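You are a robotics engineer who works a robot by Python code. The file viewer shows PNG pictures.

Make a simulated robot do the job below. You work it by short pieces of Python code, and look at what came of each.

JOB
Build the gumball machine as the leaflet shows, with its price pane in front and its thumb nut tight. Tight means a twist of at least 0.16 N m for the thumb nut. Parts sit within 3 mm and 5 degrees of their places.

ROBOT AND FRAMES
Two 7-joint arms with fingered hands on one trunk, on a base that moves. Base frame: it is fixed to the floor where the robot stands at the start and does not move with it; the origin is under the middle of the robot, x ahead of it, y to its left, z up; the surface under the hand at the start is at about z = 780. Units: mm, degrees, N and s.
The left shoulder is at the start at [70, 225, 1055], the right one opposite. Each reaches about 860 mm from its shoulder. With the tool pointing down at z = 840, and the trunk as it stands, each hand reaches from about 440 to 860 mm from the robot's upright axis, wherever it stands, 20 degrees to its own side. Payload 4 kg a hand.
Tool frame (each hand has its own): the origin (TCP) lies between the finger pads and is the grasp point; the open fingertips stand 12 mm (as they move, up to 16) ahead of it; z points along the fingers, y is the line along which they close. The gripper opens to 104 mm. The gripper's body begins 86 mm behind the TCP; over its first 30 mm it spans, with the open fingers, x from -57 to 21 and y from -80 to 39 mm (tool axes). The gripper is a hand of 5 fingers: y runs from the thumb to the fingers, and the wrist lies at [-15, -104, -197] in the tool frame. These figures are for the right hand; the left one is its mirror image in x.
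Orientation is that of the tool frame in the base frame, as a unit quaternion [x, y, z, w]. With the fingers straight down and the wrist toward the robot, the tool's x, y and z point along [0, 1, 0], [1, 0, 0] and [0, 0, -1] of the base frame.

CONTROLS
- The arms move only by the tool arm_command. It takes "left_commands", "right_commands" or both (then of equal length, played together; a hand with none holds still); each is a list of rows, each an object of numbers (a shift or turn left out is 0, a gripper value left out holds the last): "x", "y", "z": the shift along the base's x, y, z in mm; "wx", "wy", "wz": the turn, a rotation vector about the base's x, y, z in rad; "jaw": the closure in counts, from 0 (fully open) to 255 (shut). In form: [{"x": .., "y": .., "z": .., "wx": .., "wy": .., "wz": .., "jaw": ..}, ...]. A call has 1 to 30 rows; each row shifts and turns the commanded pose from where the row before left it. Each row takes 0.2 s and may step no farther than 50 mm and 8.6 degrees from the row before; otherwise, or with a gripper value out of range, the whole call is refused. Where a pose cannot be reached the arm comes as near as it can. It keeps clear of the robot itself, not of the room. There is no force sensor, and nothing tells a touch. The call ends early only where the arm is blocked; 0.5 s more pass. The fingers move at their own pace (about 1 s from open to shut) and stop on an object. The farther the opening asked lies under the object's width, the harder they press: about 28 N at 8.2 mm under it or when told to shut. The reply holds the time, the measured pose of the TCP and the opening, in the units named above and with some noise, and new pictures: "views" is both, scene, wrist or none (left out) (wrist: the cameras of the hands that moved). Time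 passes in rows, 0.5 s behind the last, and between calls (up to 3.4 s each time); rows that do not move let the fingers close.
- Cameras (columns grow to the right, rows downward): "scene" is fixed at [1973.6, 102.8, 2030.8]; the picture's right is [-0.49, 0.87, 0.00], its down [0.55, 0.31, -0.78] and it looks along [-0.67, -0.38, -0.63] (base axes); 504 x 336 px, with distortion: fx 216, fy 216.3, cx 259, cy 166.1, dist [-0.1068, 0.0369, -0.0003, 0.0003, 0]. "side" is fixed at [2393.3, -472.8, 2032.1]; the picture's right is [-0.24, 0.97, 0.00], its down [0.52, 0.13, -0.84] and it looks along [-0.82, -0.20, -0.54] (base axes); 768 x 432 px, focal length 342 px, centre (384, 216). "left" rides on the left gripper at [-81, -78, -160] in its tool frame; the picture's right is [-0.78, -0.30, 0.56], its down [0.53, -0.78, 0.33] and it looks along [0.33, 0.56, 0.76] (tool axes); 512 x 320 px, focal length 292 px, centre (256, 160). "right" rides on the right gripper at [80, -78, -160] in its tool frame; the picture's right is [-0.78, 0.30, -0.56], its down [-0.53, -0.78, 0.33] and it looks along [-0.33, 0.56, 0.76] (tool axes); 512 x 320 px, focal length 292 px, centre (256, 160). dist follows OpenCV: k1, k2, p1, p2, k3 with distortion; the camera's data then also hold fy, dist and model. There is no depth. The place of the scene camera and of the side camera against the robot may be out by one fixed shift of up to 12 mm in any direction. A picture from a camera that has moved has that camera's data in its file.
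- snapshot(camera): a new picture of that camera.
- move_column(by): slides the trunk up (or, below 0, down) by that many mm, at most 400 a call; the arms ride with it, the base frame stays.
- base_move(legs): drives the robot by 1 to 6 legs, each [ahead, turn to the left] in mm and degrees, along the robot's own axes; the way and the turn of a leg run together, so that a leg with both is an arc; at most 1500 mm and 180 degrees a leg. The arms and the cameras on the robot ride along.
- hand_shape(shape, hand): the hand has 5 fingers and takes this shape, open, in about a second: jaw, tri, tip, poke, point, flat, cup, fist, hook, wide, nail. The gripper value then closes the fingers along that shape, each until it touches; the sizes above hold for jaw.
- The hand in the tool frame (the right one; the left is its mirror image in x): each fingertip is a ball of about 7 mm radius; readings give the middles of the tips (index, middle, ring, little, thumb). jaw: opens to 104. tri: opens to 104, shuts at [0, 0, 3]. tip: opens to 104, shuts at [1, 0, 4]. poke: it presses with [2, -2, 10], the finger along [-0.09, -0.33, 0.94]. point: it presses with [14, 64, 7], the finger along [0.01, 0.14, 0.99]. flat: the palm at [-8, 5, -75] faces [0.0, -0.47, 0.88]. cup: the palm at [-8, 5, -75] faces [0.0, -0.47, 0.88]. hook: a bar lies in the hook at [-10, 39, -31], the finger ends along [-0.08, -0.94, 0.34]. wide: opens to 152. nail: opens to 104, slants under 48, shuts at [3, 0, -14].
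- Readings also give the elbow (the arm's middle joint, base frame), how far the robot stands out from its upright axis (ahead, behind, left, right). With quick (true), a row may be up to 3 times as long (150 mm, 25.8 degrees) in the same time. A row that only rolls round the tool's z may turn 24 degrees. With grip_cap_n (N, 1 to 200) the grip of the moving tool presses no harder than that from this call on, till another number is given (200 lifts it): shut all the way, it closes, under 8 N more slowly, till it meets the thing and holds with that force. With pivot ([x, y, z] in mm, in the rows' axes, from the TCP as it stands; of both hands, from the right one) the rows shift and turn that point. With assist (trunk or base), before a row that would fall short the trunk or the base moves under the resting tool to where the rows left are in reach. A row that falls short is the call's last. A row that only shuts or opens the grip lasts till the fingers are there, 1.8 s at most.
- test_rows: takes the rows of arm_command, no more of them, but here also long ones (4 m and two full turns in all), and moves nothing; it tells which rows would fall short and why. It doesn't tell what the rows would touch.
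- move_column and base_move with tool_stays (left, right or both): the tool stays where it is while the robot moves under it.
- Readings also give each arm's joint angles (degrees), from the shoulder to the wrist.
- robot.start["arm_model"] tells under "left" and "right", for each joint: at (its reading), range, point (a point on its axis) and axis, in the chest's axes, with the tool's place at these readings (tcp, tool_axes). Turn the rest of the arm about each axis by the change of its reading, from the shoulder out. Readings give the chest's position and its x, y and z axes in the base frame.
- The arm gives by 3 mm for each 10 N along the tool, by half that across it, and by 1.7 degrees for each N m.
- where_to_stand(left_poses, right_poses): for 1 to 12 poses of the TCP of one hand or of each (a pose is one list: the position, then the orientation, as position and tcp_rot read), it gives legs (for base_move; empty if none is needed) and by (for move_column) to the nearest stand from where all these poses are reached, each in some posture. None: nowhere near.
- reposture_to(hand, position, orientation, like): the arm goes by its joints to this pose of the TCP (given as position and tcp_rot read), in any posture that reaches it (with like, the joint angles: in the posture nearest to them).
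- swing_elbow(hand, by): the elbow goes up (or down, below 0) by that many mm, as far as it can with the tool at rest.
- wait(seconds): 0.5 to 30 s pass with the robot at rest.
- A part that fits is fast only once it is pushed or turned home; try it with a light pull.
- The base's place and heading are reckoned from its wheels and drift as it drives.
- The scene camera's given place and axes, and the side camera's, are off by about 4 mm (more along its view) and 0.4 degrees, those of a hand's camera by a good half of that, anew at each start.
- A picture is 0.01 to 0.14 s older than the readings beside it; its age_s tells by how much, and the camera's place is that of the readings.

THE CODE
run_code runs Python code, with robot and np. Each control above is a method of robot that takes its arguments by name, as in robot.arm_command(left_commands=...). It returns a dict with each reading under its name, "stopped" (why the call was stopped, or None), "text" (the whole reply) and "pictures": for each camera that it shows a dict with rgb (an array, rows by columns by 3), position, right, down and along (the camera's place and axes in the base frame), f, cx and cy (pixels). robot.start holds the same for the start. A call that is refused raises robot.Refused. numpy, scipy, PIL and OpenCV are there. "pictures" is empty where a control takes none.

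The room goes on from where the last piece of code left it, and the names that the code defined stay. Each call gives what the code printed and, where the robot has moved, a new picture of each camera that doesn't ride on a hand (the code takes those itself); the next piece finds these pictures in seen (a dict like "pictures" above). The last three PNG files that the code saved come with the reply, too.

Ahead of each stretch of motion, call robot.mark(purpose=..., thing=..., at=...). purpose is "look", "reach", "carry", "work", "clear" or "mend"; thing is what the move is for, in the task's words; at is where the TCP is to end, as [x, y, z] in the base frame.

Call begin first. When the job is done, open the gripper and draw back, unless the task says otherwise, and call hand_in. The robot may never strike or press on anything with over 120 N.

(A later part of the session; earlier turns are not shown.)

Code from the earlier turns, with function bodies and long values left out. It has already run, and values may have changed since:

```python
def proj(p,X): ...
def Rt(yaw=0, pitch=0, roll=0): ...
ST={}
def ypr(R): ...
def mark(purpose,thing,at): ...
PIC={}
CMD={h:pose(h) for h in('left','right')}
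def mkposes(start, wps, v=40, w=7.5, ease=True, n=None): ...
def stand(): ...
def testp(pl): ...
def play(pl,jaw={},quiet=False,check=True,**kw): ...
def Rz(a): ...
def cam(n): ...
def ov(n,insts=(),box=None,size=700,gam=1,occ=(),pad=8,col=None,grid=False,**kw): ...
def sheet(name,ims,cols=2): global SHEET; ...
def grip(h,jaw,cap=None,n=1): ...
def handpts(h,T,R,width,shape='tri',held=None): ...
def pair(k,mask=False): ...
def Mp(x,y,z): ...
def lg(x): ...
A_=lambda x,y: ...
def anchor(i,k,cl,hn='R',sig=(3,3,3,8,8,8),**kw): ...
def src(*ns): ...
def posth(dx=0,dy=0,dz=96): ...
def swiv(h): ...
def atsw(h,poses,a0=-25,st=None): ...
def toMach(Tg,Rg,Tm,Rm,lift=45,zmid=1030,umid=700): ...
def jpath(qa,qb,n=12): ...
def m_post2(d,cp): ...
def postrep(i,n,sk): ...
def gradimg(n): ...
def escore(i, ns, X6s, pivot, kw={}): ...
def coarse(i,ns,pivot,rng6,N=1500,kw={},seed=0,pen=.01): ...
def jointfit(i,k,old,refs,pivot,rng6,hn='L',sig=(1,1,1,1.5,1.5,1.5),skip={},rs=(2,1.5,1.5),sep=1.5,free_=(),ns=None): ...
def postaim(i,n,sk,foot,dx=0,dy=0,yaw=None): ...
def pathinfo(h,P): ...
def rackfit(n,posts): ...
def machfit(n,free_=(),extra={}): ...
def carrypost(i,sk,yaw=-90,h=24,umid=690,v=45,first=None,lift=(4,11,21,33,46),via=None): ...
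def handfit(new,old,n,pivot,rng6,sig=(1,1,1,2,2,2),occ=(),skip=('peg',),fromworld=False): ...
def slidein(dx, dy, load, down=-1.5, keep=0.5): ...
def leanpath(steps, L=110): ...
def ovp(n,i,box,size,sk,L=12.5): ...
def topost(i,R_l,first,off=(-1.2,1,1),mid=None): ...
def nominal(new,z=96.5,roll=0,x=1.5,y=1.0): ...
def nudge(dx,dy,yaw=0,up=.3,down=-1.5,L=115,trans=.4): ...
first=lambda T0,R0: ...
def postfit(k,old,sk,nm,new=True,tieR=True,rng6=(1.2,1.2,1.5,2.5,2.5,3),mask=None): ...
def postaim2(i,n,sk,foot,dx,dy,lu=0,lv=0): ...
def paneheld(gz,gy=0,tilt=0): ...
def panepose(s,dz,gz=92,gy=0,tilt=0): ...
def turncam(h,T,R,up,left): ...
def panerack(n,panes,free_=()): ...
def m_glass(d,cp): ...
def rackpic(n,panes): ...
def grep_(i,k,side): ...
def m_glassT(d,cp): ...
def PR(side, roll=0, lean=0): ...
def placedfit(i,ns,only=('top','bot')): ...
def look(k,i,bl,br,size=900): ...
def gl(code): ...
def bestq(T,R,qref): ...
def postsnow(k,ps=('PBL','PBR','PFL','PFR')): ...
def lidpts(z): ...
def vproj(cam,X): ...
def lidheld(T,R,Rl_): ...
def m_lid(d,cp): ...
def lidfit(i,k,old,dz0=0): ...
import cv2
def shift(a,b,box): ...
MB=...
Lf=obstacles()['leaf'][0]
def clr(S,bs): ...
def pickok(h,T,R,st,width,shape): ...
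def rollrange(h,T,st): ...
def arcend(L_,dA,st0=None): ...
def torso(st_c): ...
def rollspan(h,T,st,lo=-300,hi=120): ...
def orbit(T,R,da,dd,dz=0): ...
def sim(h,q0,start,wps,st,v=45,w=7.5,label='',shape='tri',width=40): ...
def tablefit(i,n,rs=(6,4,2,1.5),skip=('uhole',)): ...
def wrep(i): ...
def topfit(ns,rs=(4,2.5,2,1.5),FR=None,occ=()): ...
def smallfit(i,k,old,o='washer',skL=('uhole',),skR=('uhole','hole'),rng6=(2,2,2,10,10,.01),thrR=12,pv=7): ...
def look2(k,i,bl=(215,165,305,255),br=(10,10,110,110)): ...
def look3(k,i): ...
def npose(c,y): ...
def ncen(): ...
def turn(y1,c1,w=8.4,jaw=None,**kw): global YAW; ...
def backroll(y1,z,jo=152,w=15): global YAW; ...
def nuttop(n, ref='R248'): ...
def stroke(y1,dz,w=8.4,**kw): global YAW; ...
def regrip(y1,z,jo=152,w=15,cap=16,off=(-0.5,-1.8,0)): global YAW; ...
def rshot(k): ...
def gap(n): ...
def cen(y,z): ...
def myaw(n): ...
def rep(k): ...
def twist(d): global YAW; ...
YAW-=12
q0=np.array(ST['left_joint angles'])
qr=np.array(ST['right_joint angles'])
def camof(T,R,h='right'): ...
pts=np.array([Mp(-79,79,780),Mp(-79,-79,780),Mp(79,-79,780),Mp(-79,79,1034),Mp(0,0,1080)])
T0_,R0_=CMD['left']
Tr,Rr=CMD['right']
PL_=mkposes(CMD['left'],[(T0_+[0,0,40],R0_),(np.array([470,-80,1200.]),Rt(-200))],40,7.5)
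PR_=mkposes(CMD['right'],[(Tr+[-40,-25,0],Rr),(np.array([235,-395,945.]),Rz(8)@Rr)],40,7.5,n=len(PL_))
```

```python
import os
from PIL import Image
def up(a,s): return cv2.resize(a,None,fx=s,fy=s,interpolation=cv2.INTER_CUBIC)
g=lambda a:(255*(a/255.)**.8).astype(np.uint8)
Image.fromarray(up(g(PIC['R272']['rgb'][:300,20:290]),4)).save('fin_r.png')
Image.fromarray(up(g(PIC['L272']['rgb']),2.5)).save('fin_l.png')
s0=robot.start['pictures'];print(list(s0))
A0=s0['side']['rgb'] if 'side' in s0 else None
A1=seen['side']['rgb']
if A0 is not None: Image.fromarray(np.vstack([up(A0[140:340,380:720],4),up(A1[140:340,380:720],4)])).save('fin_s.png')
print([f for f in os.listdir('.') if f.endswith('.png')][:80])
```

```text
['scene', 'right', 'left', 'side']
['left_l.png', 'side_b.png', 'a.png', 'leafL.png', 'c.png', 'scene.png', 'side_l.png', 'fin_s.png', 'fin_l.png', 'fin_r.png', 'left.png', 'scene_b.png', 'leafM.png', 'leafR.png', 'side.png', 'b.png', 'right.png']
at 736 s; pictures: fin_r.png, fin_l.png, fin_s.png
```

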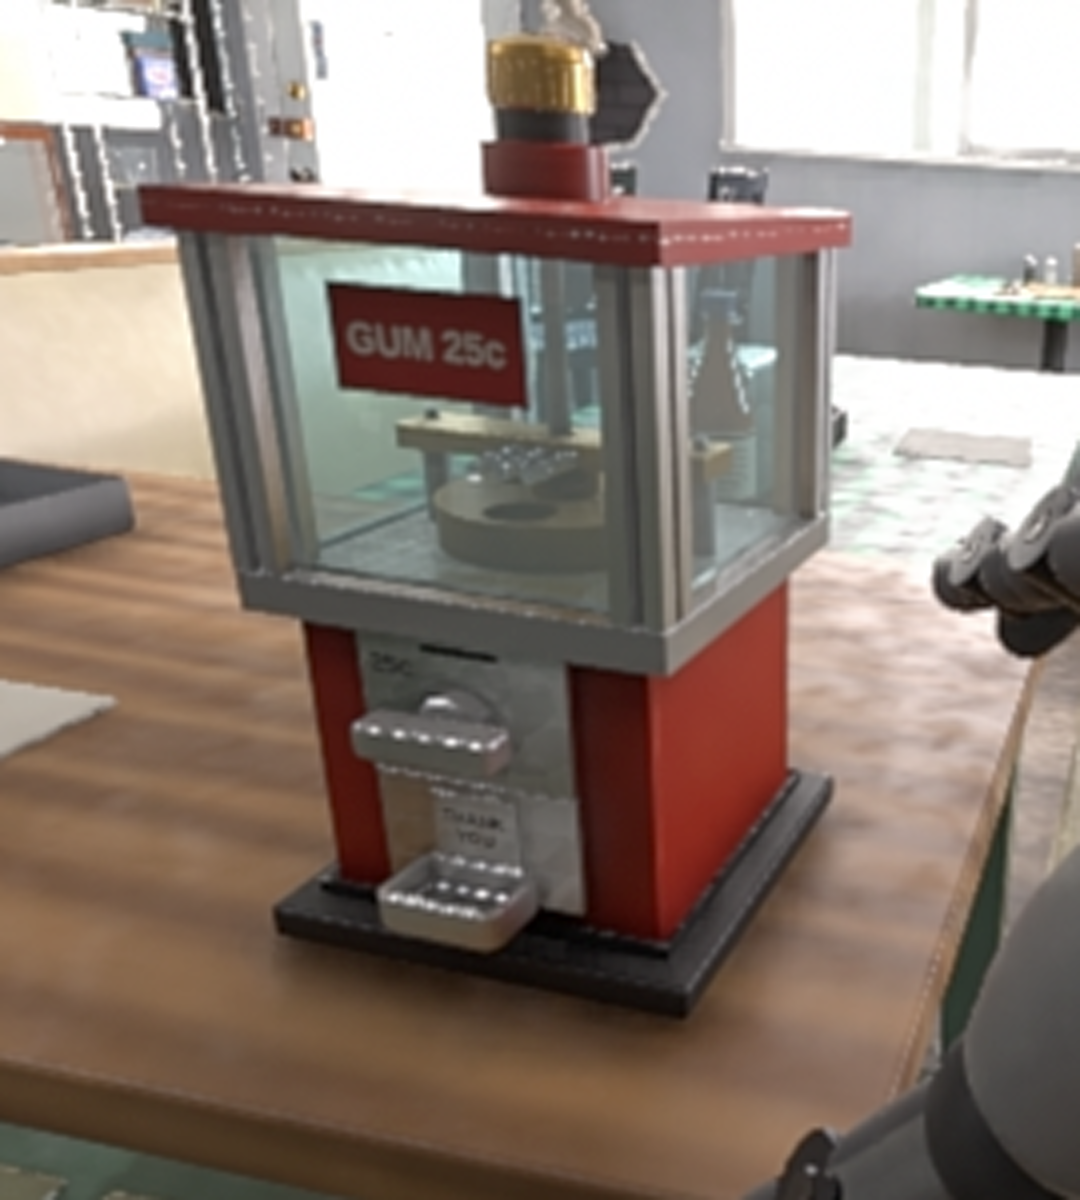

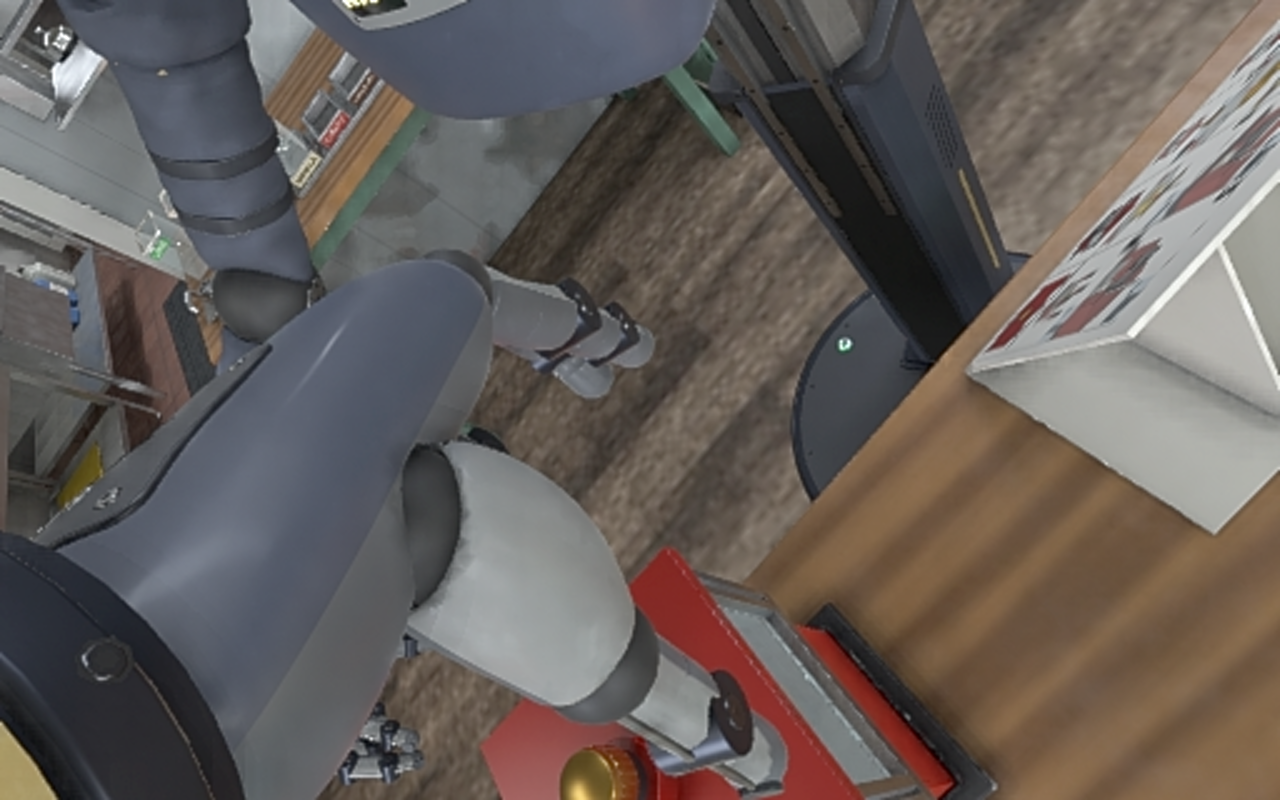

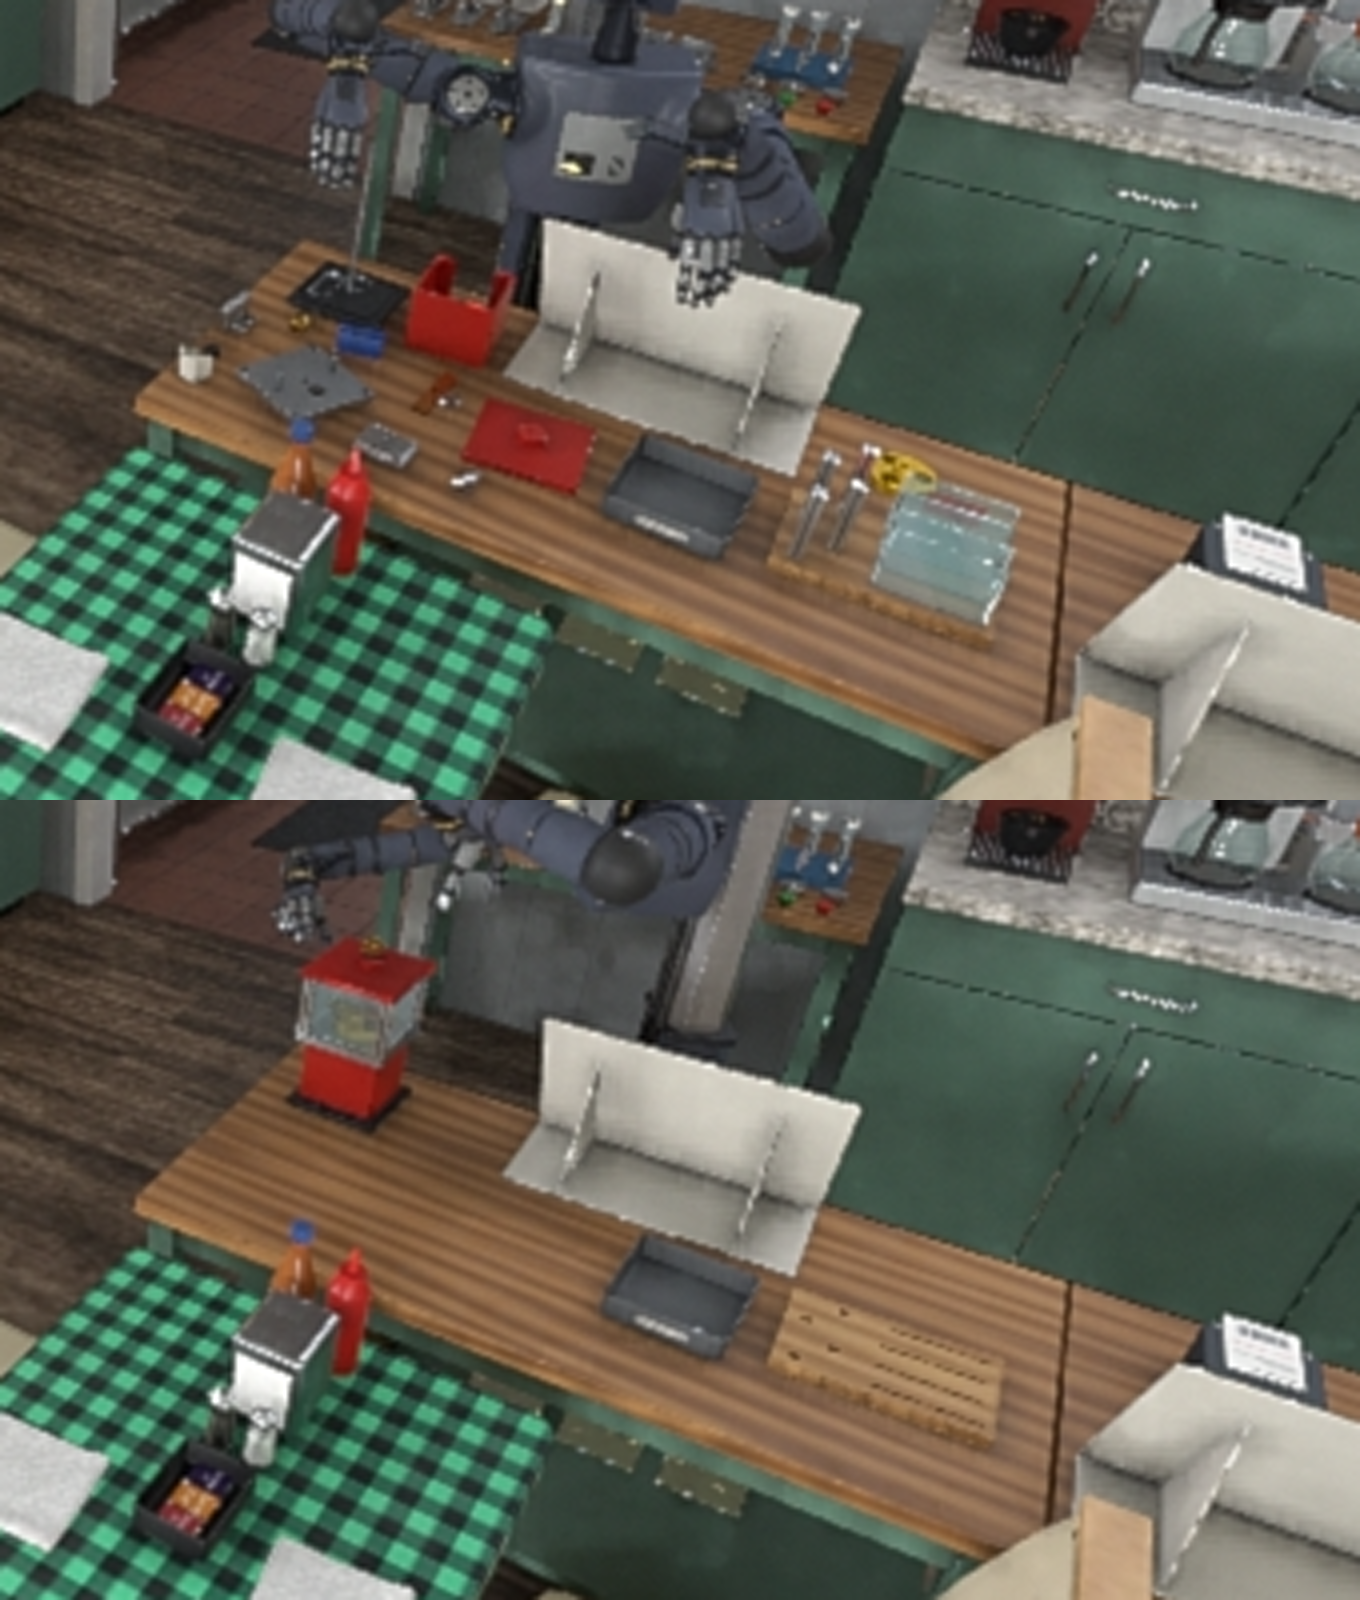

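View /workdir/runs/start0/leafR.png

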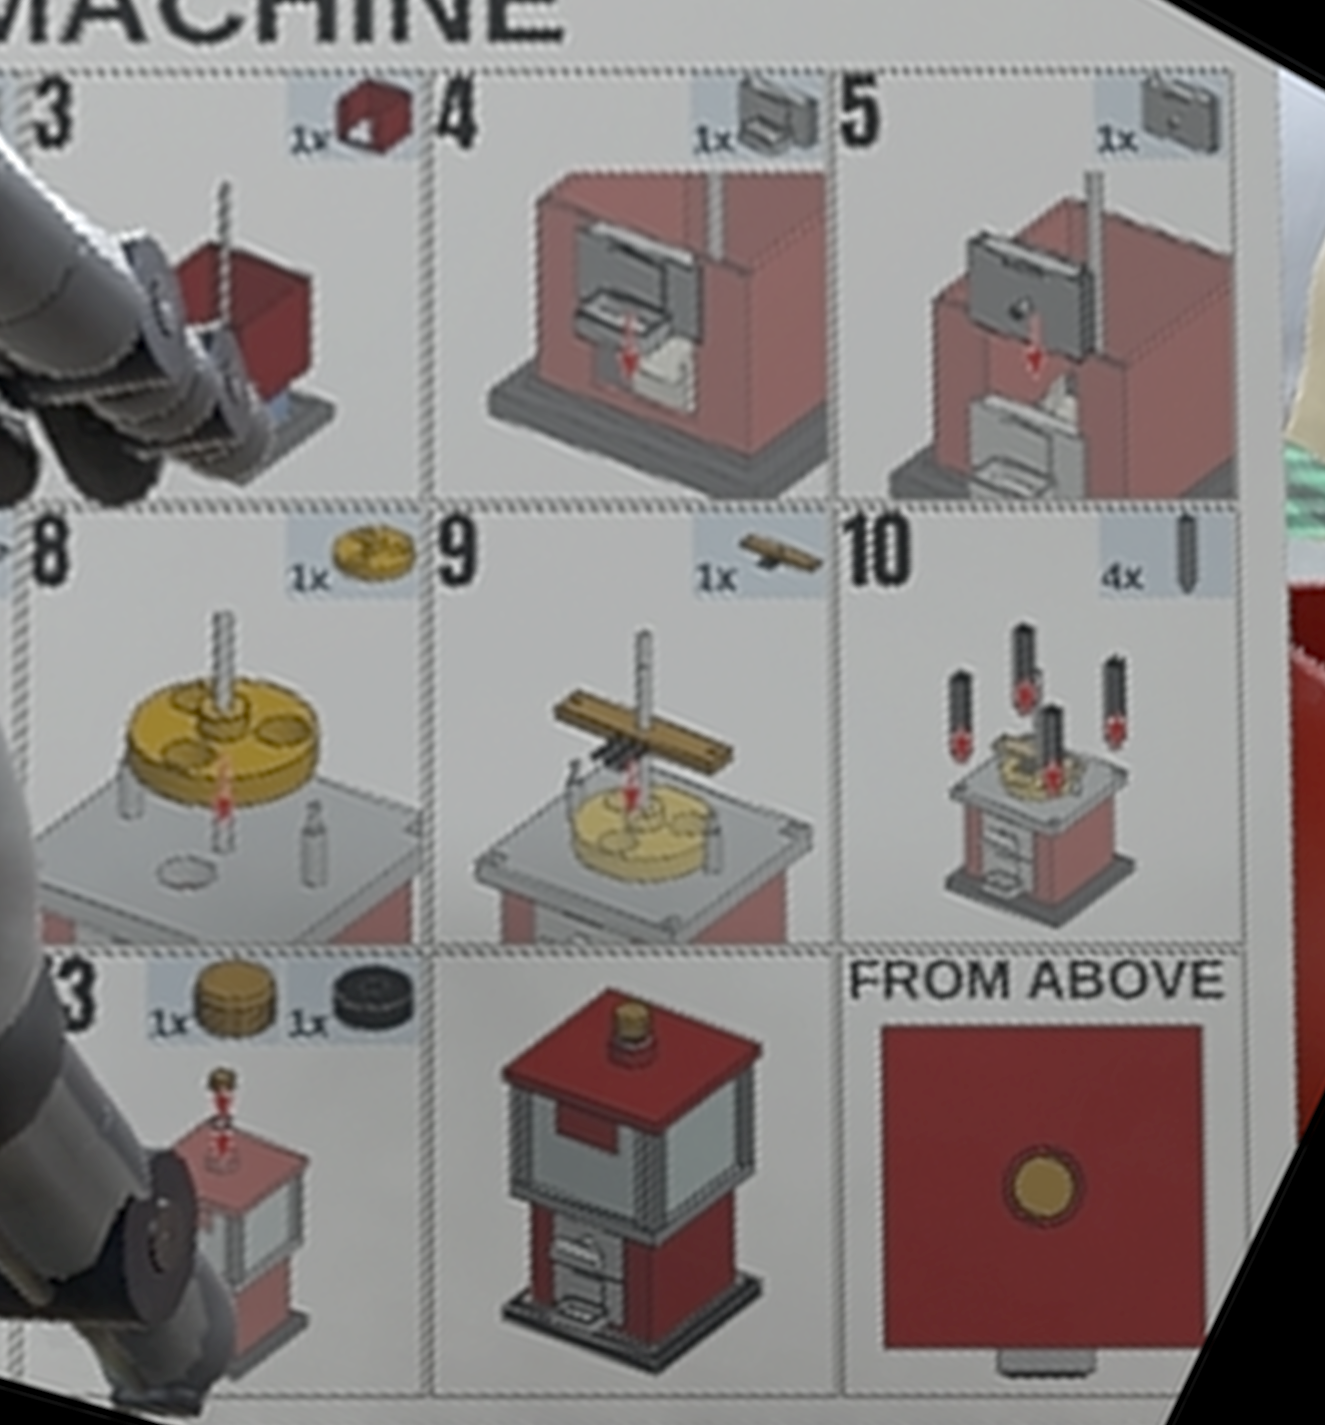

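View /workdir/runs/start0/leafL.png

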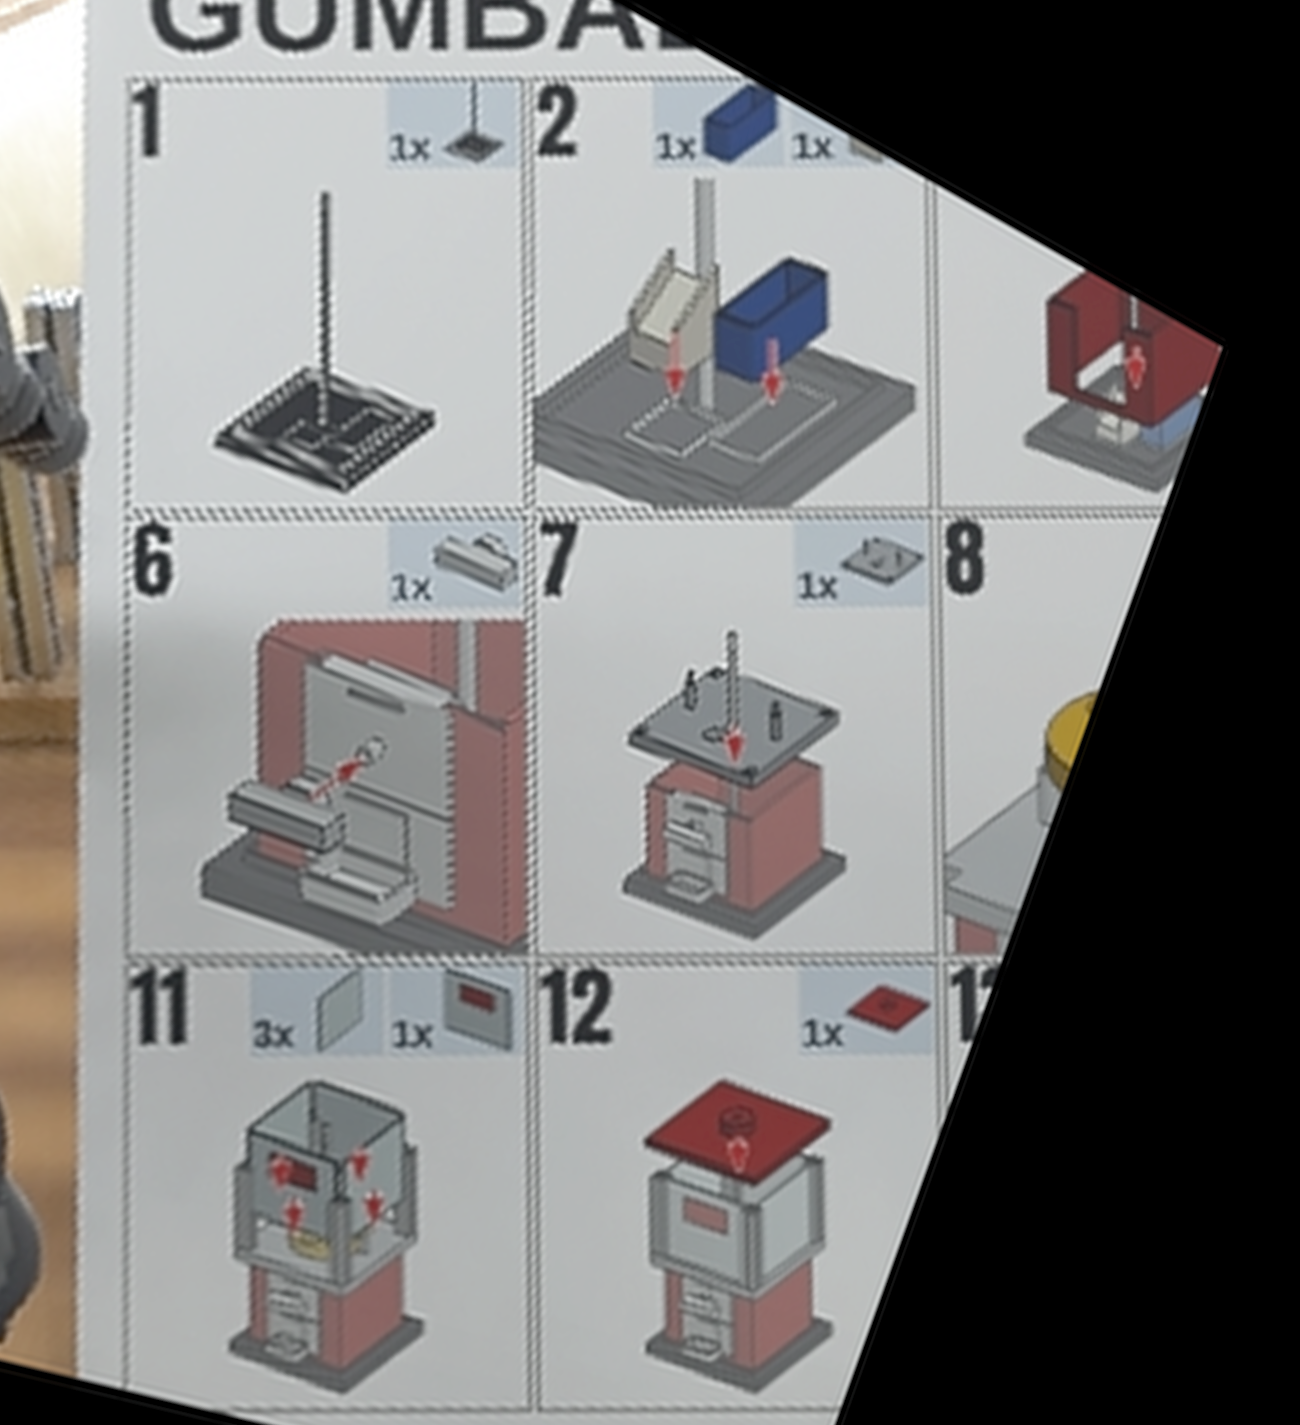

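Request:
hand_in()

```text
Handed in.
```

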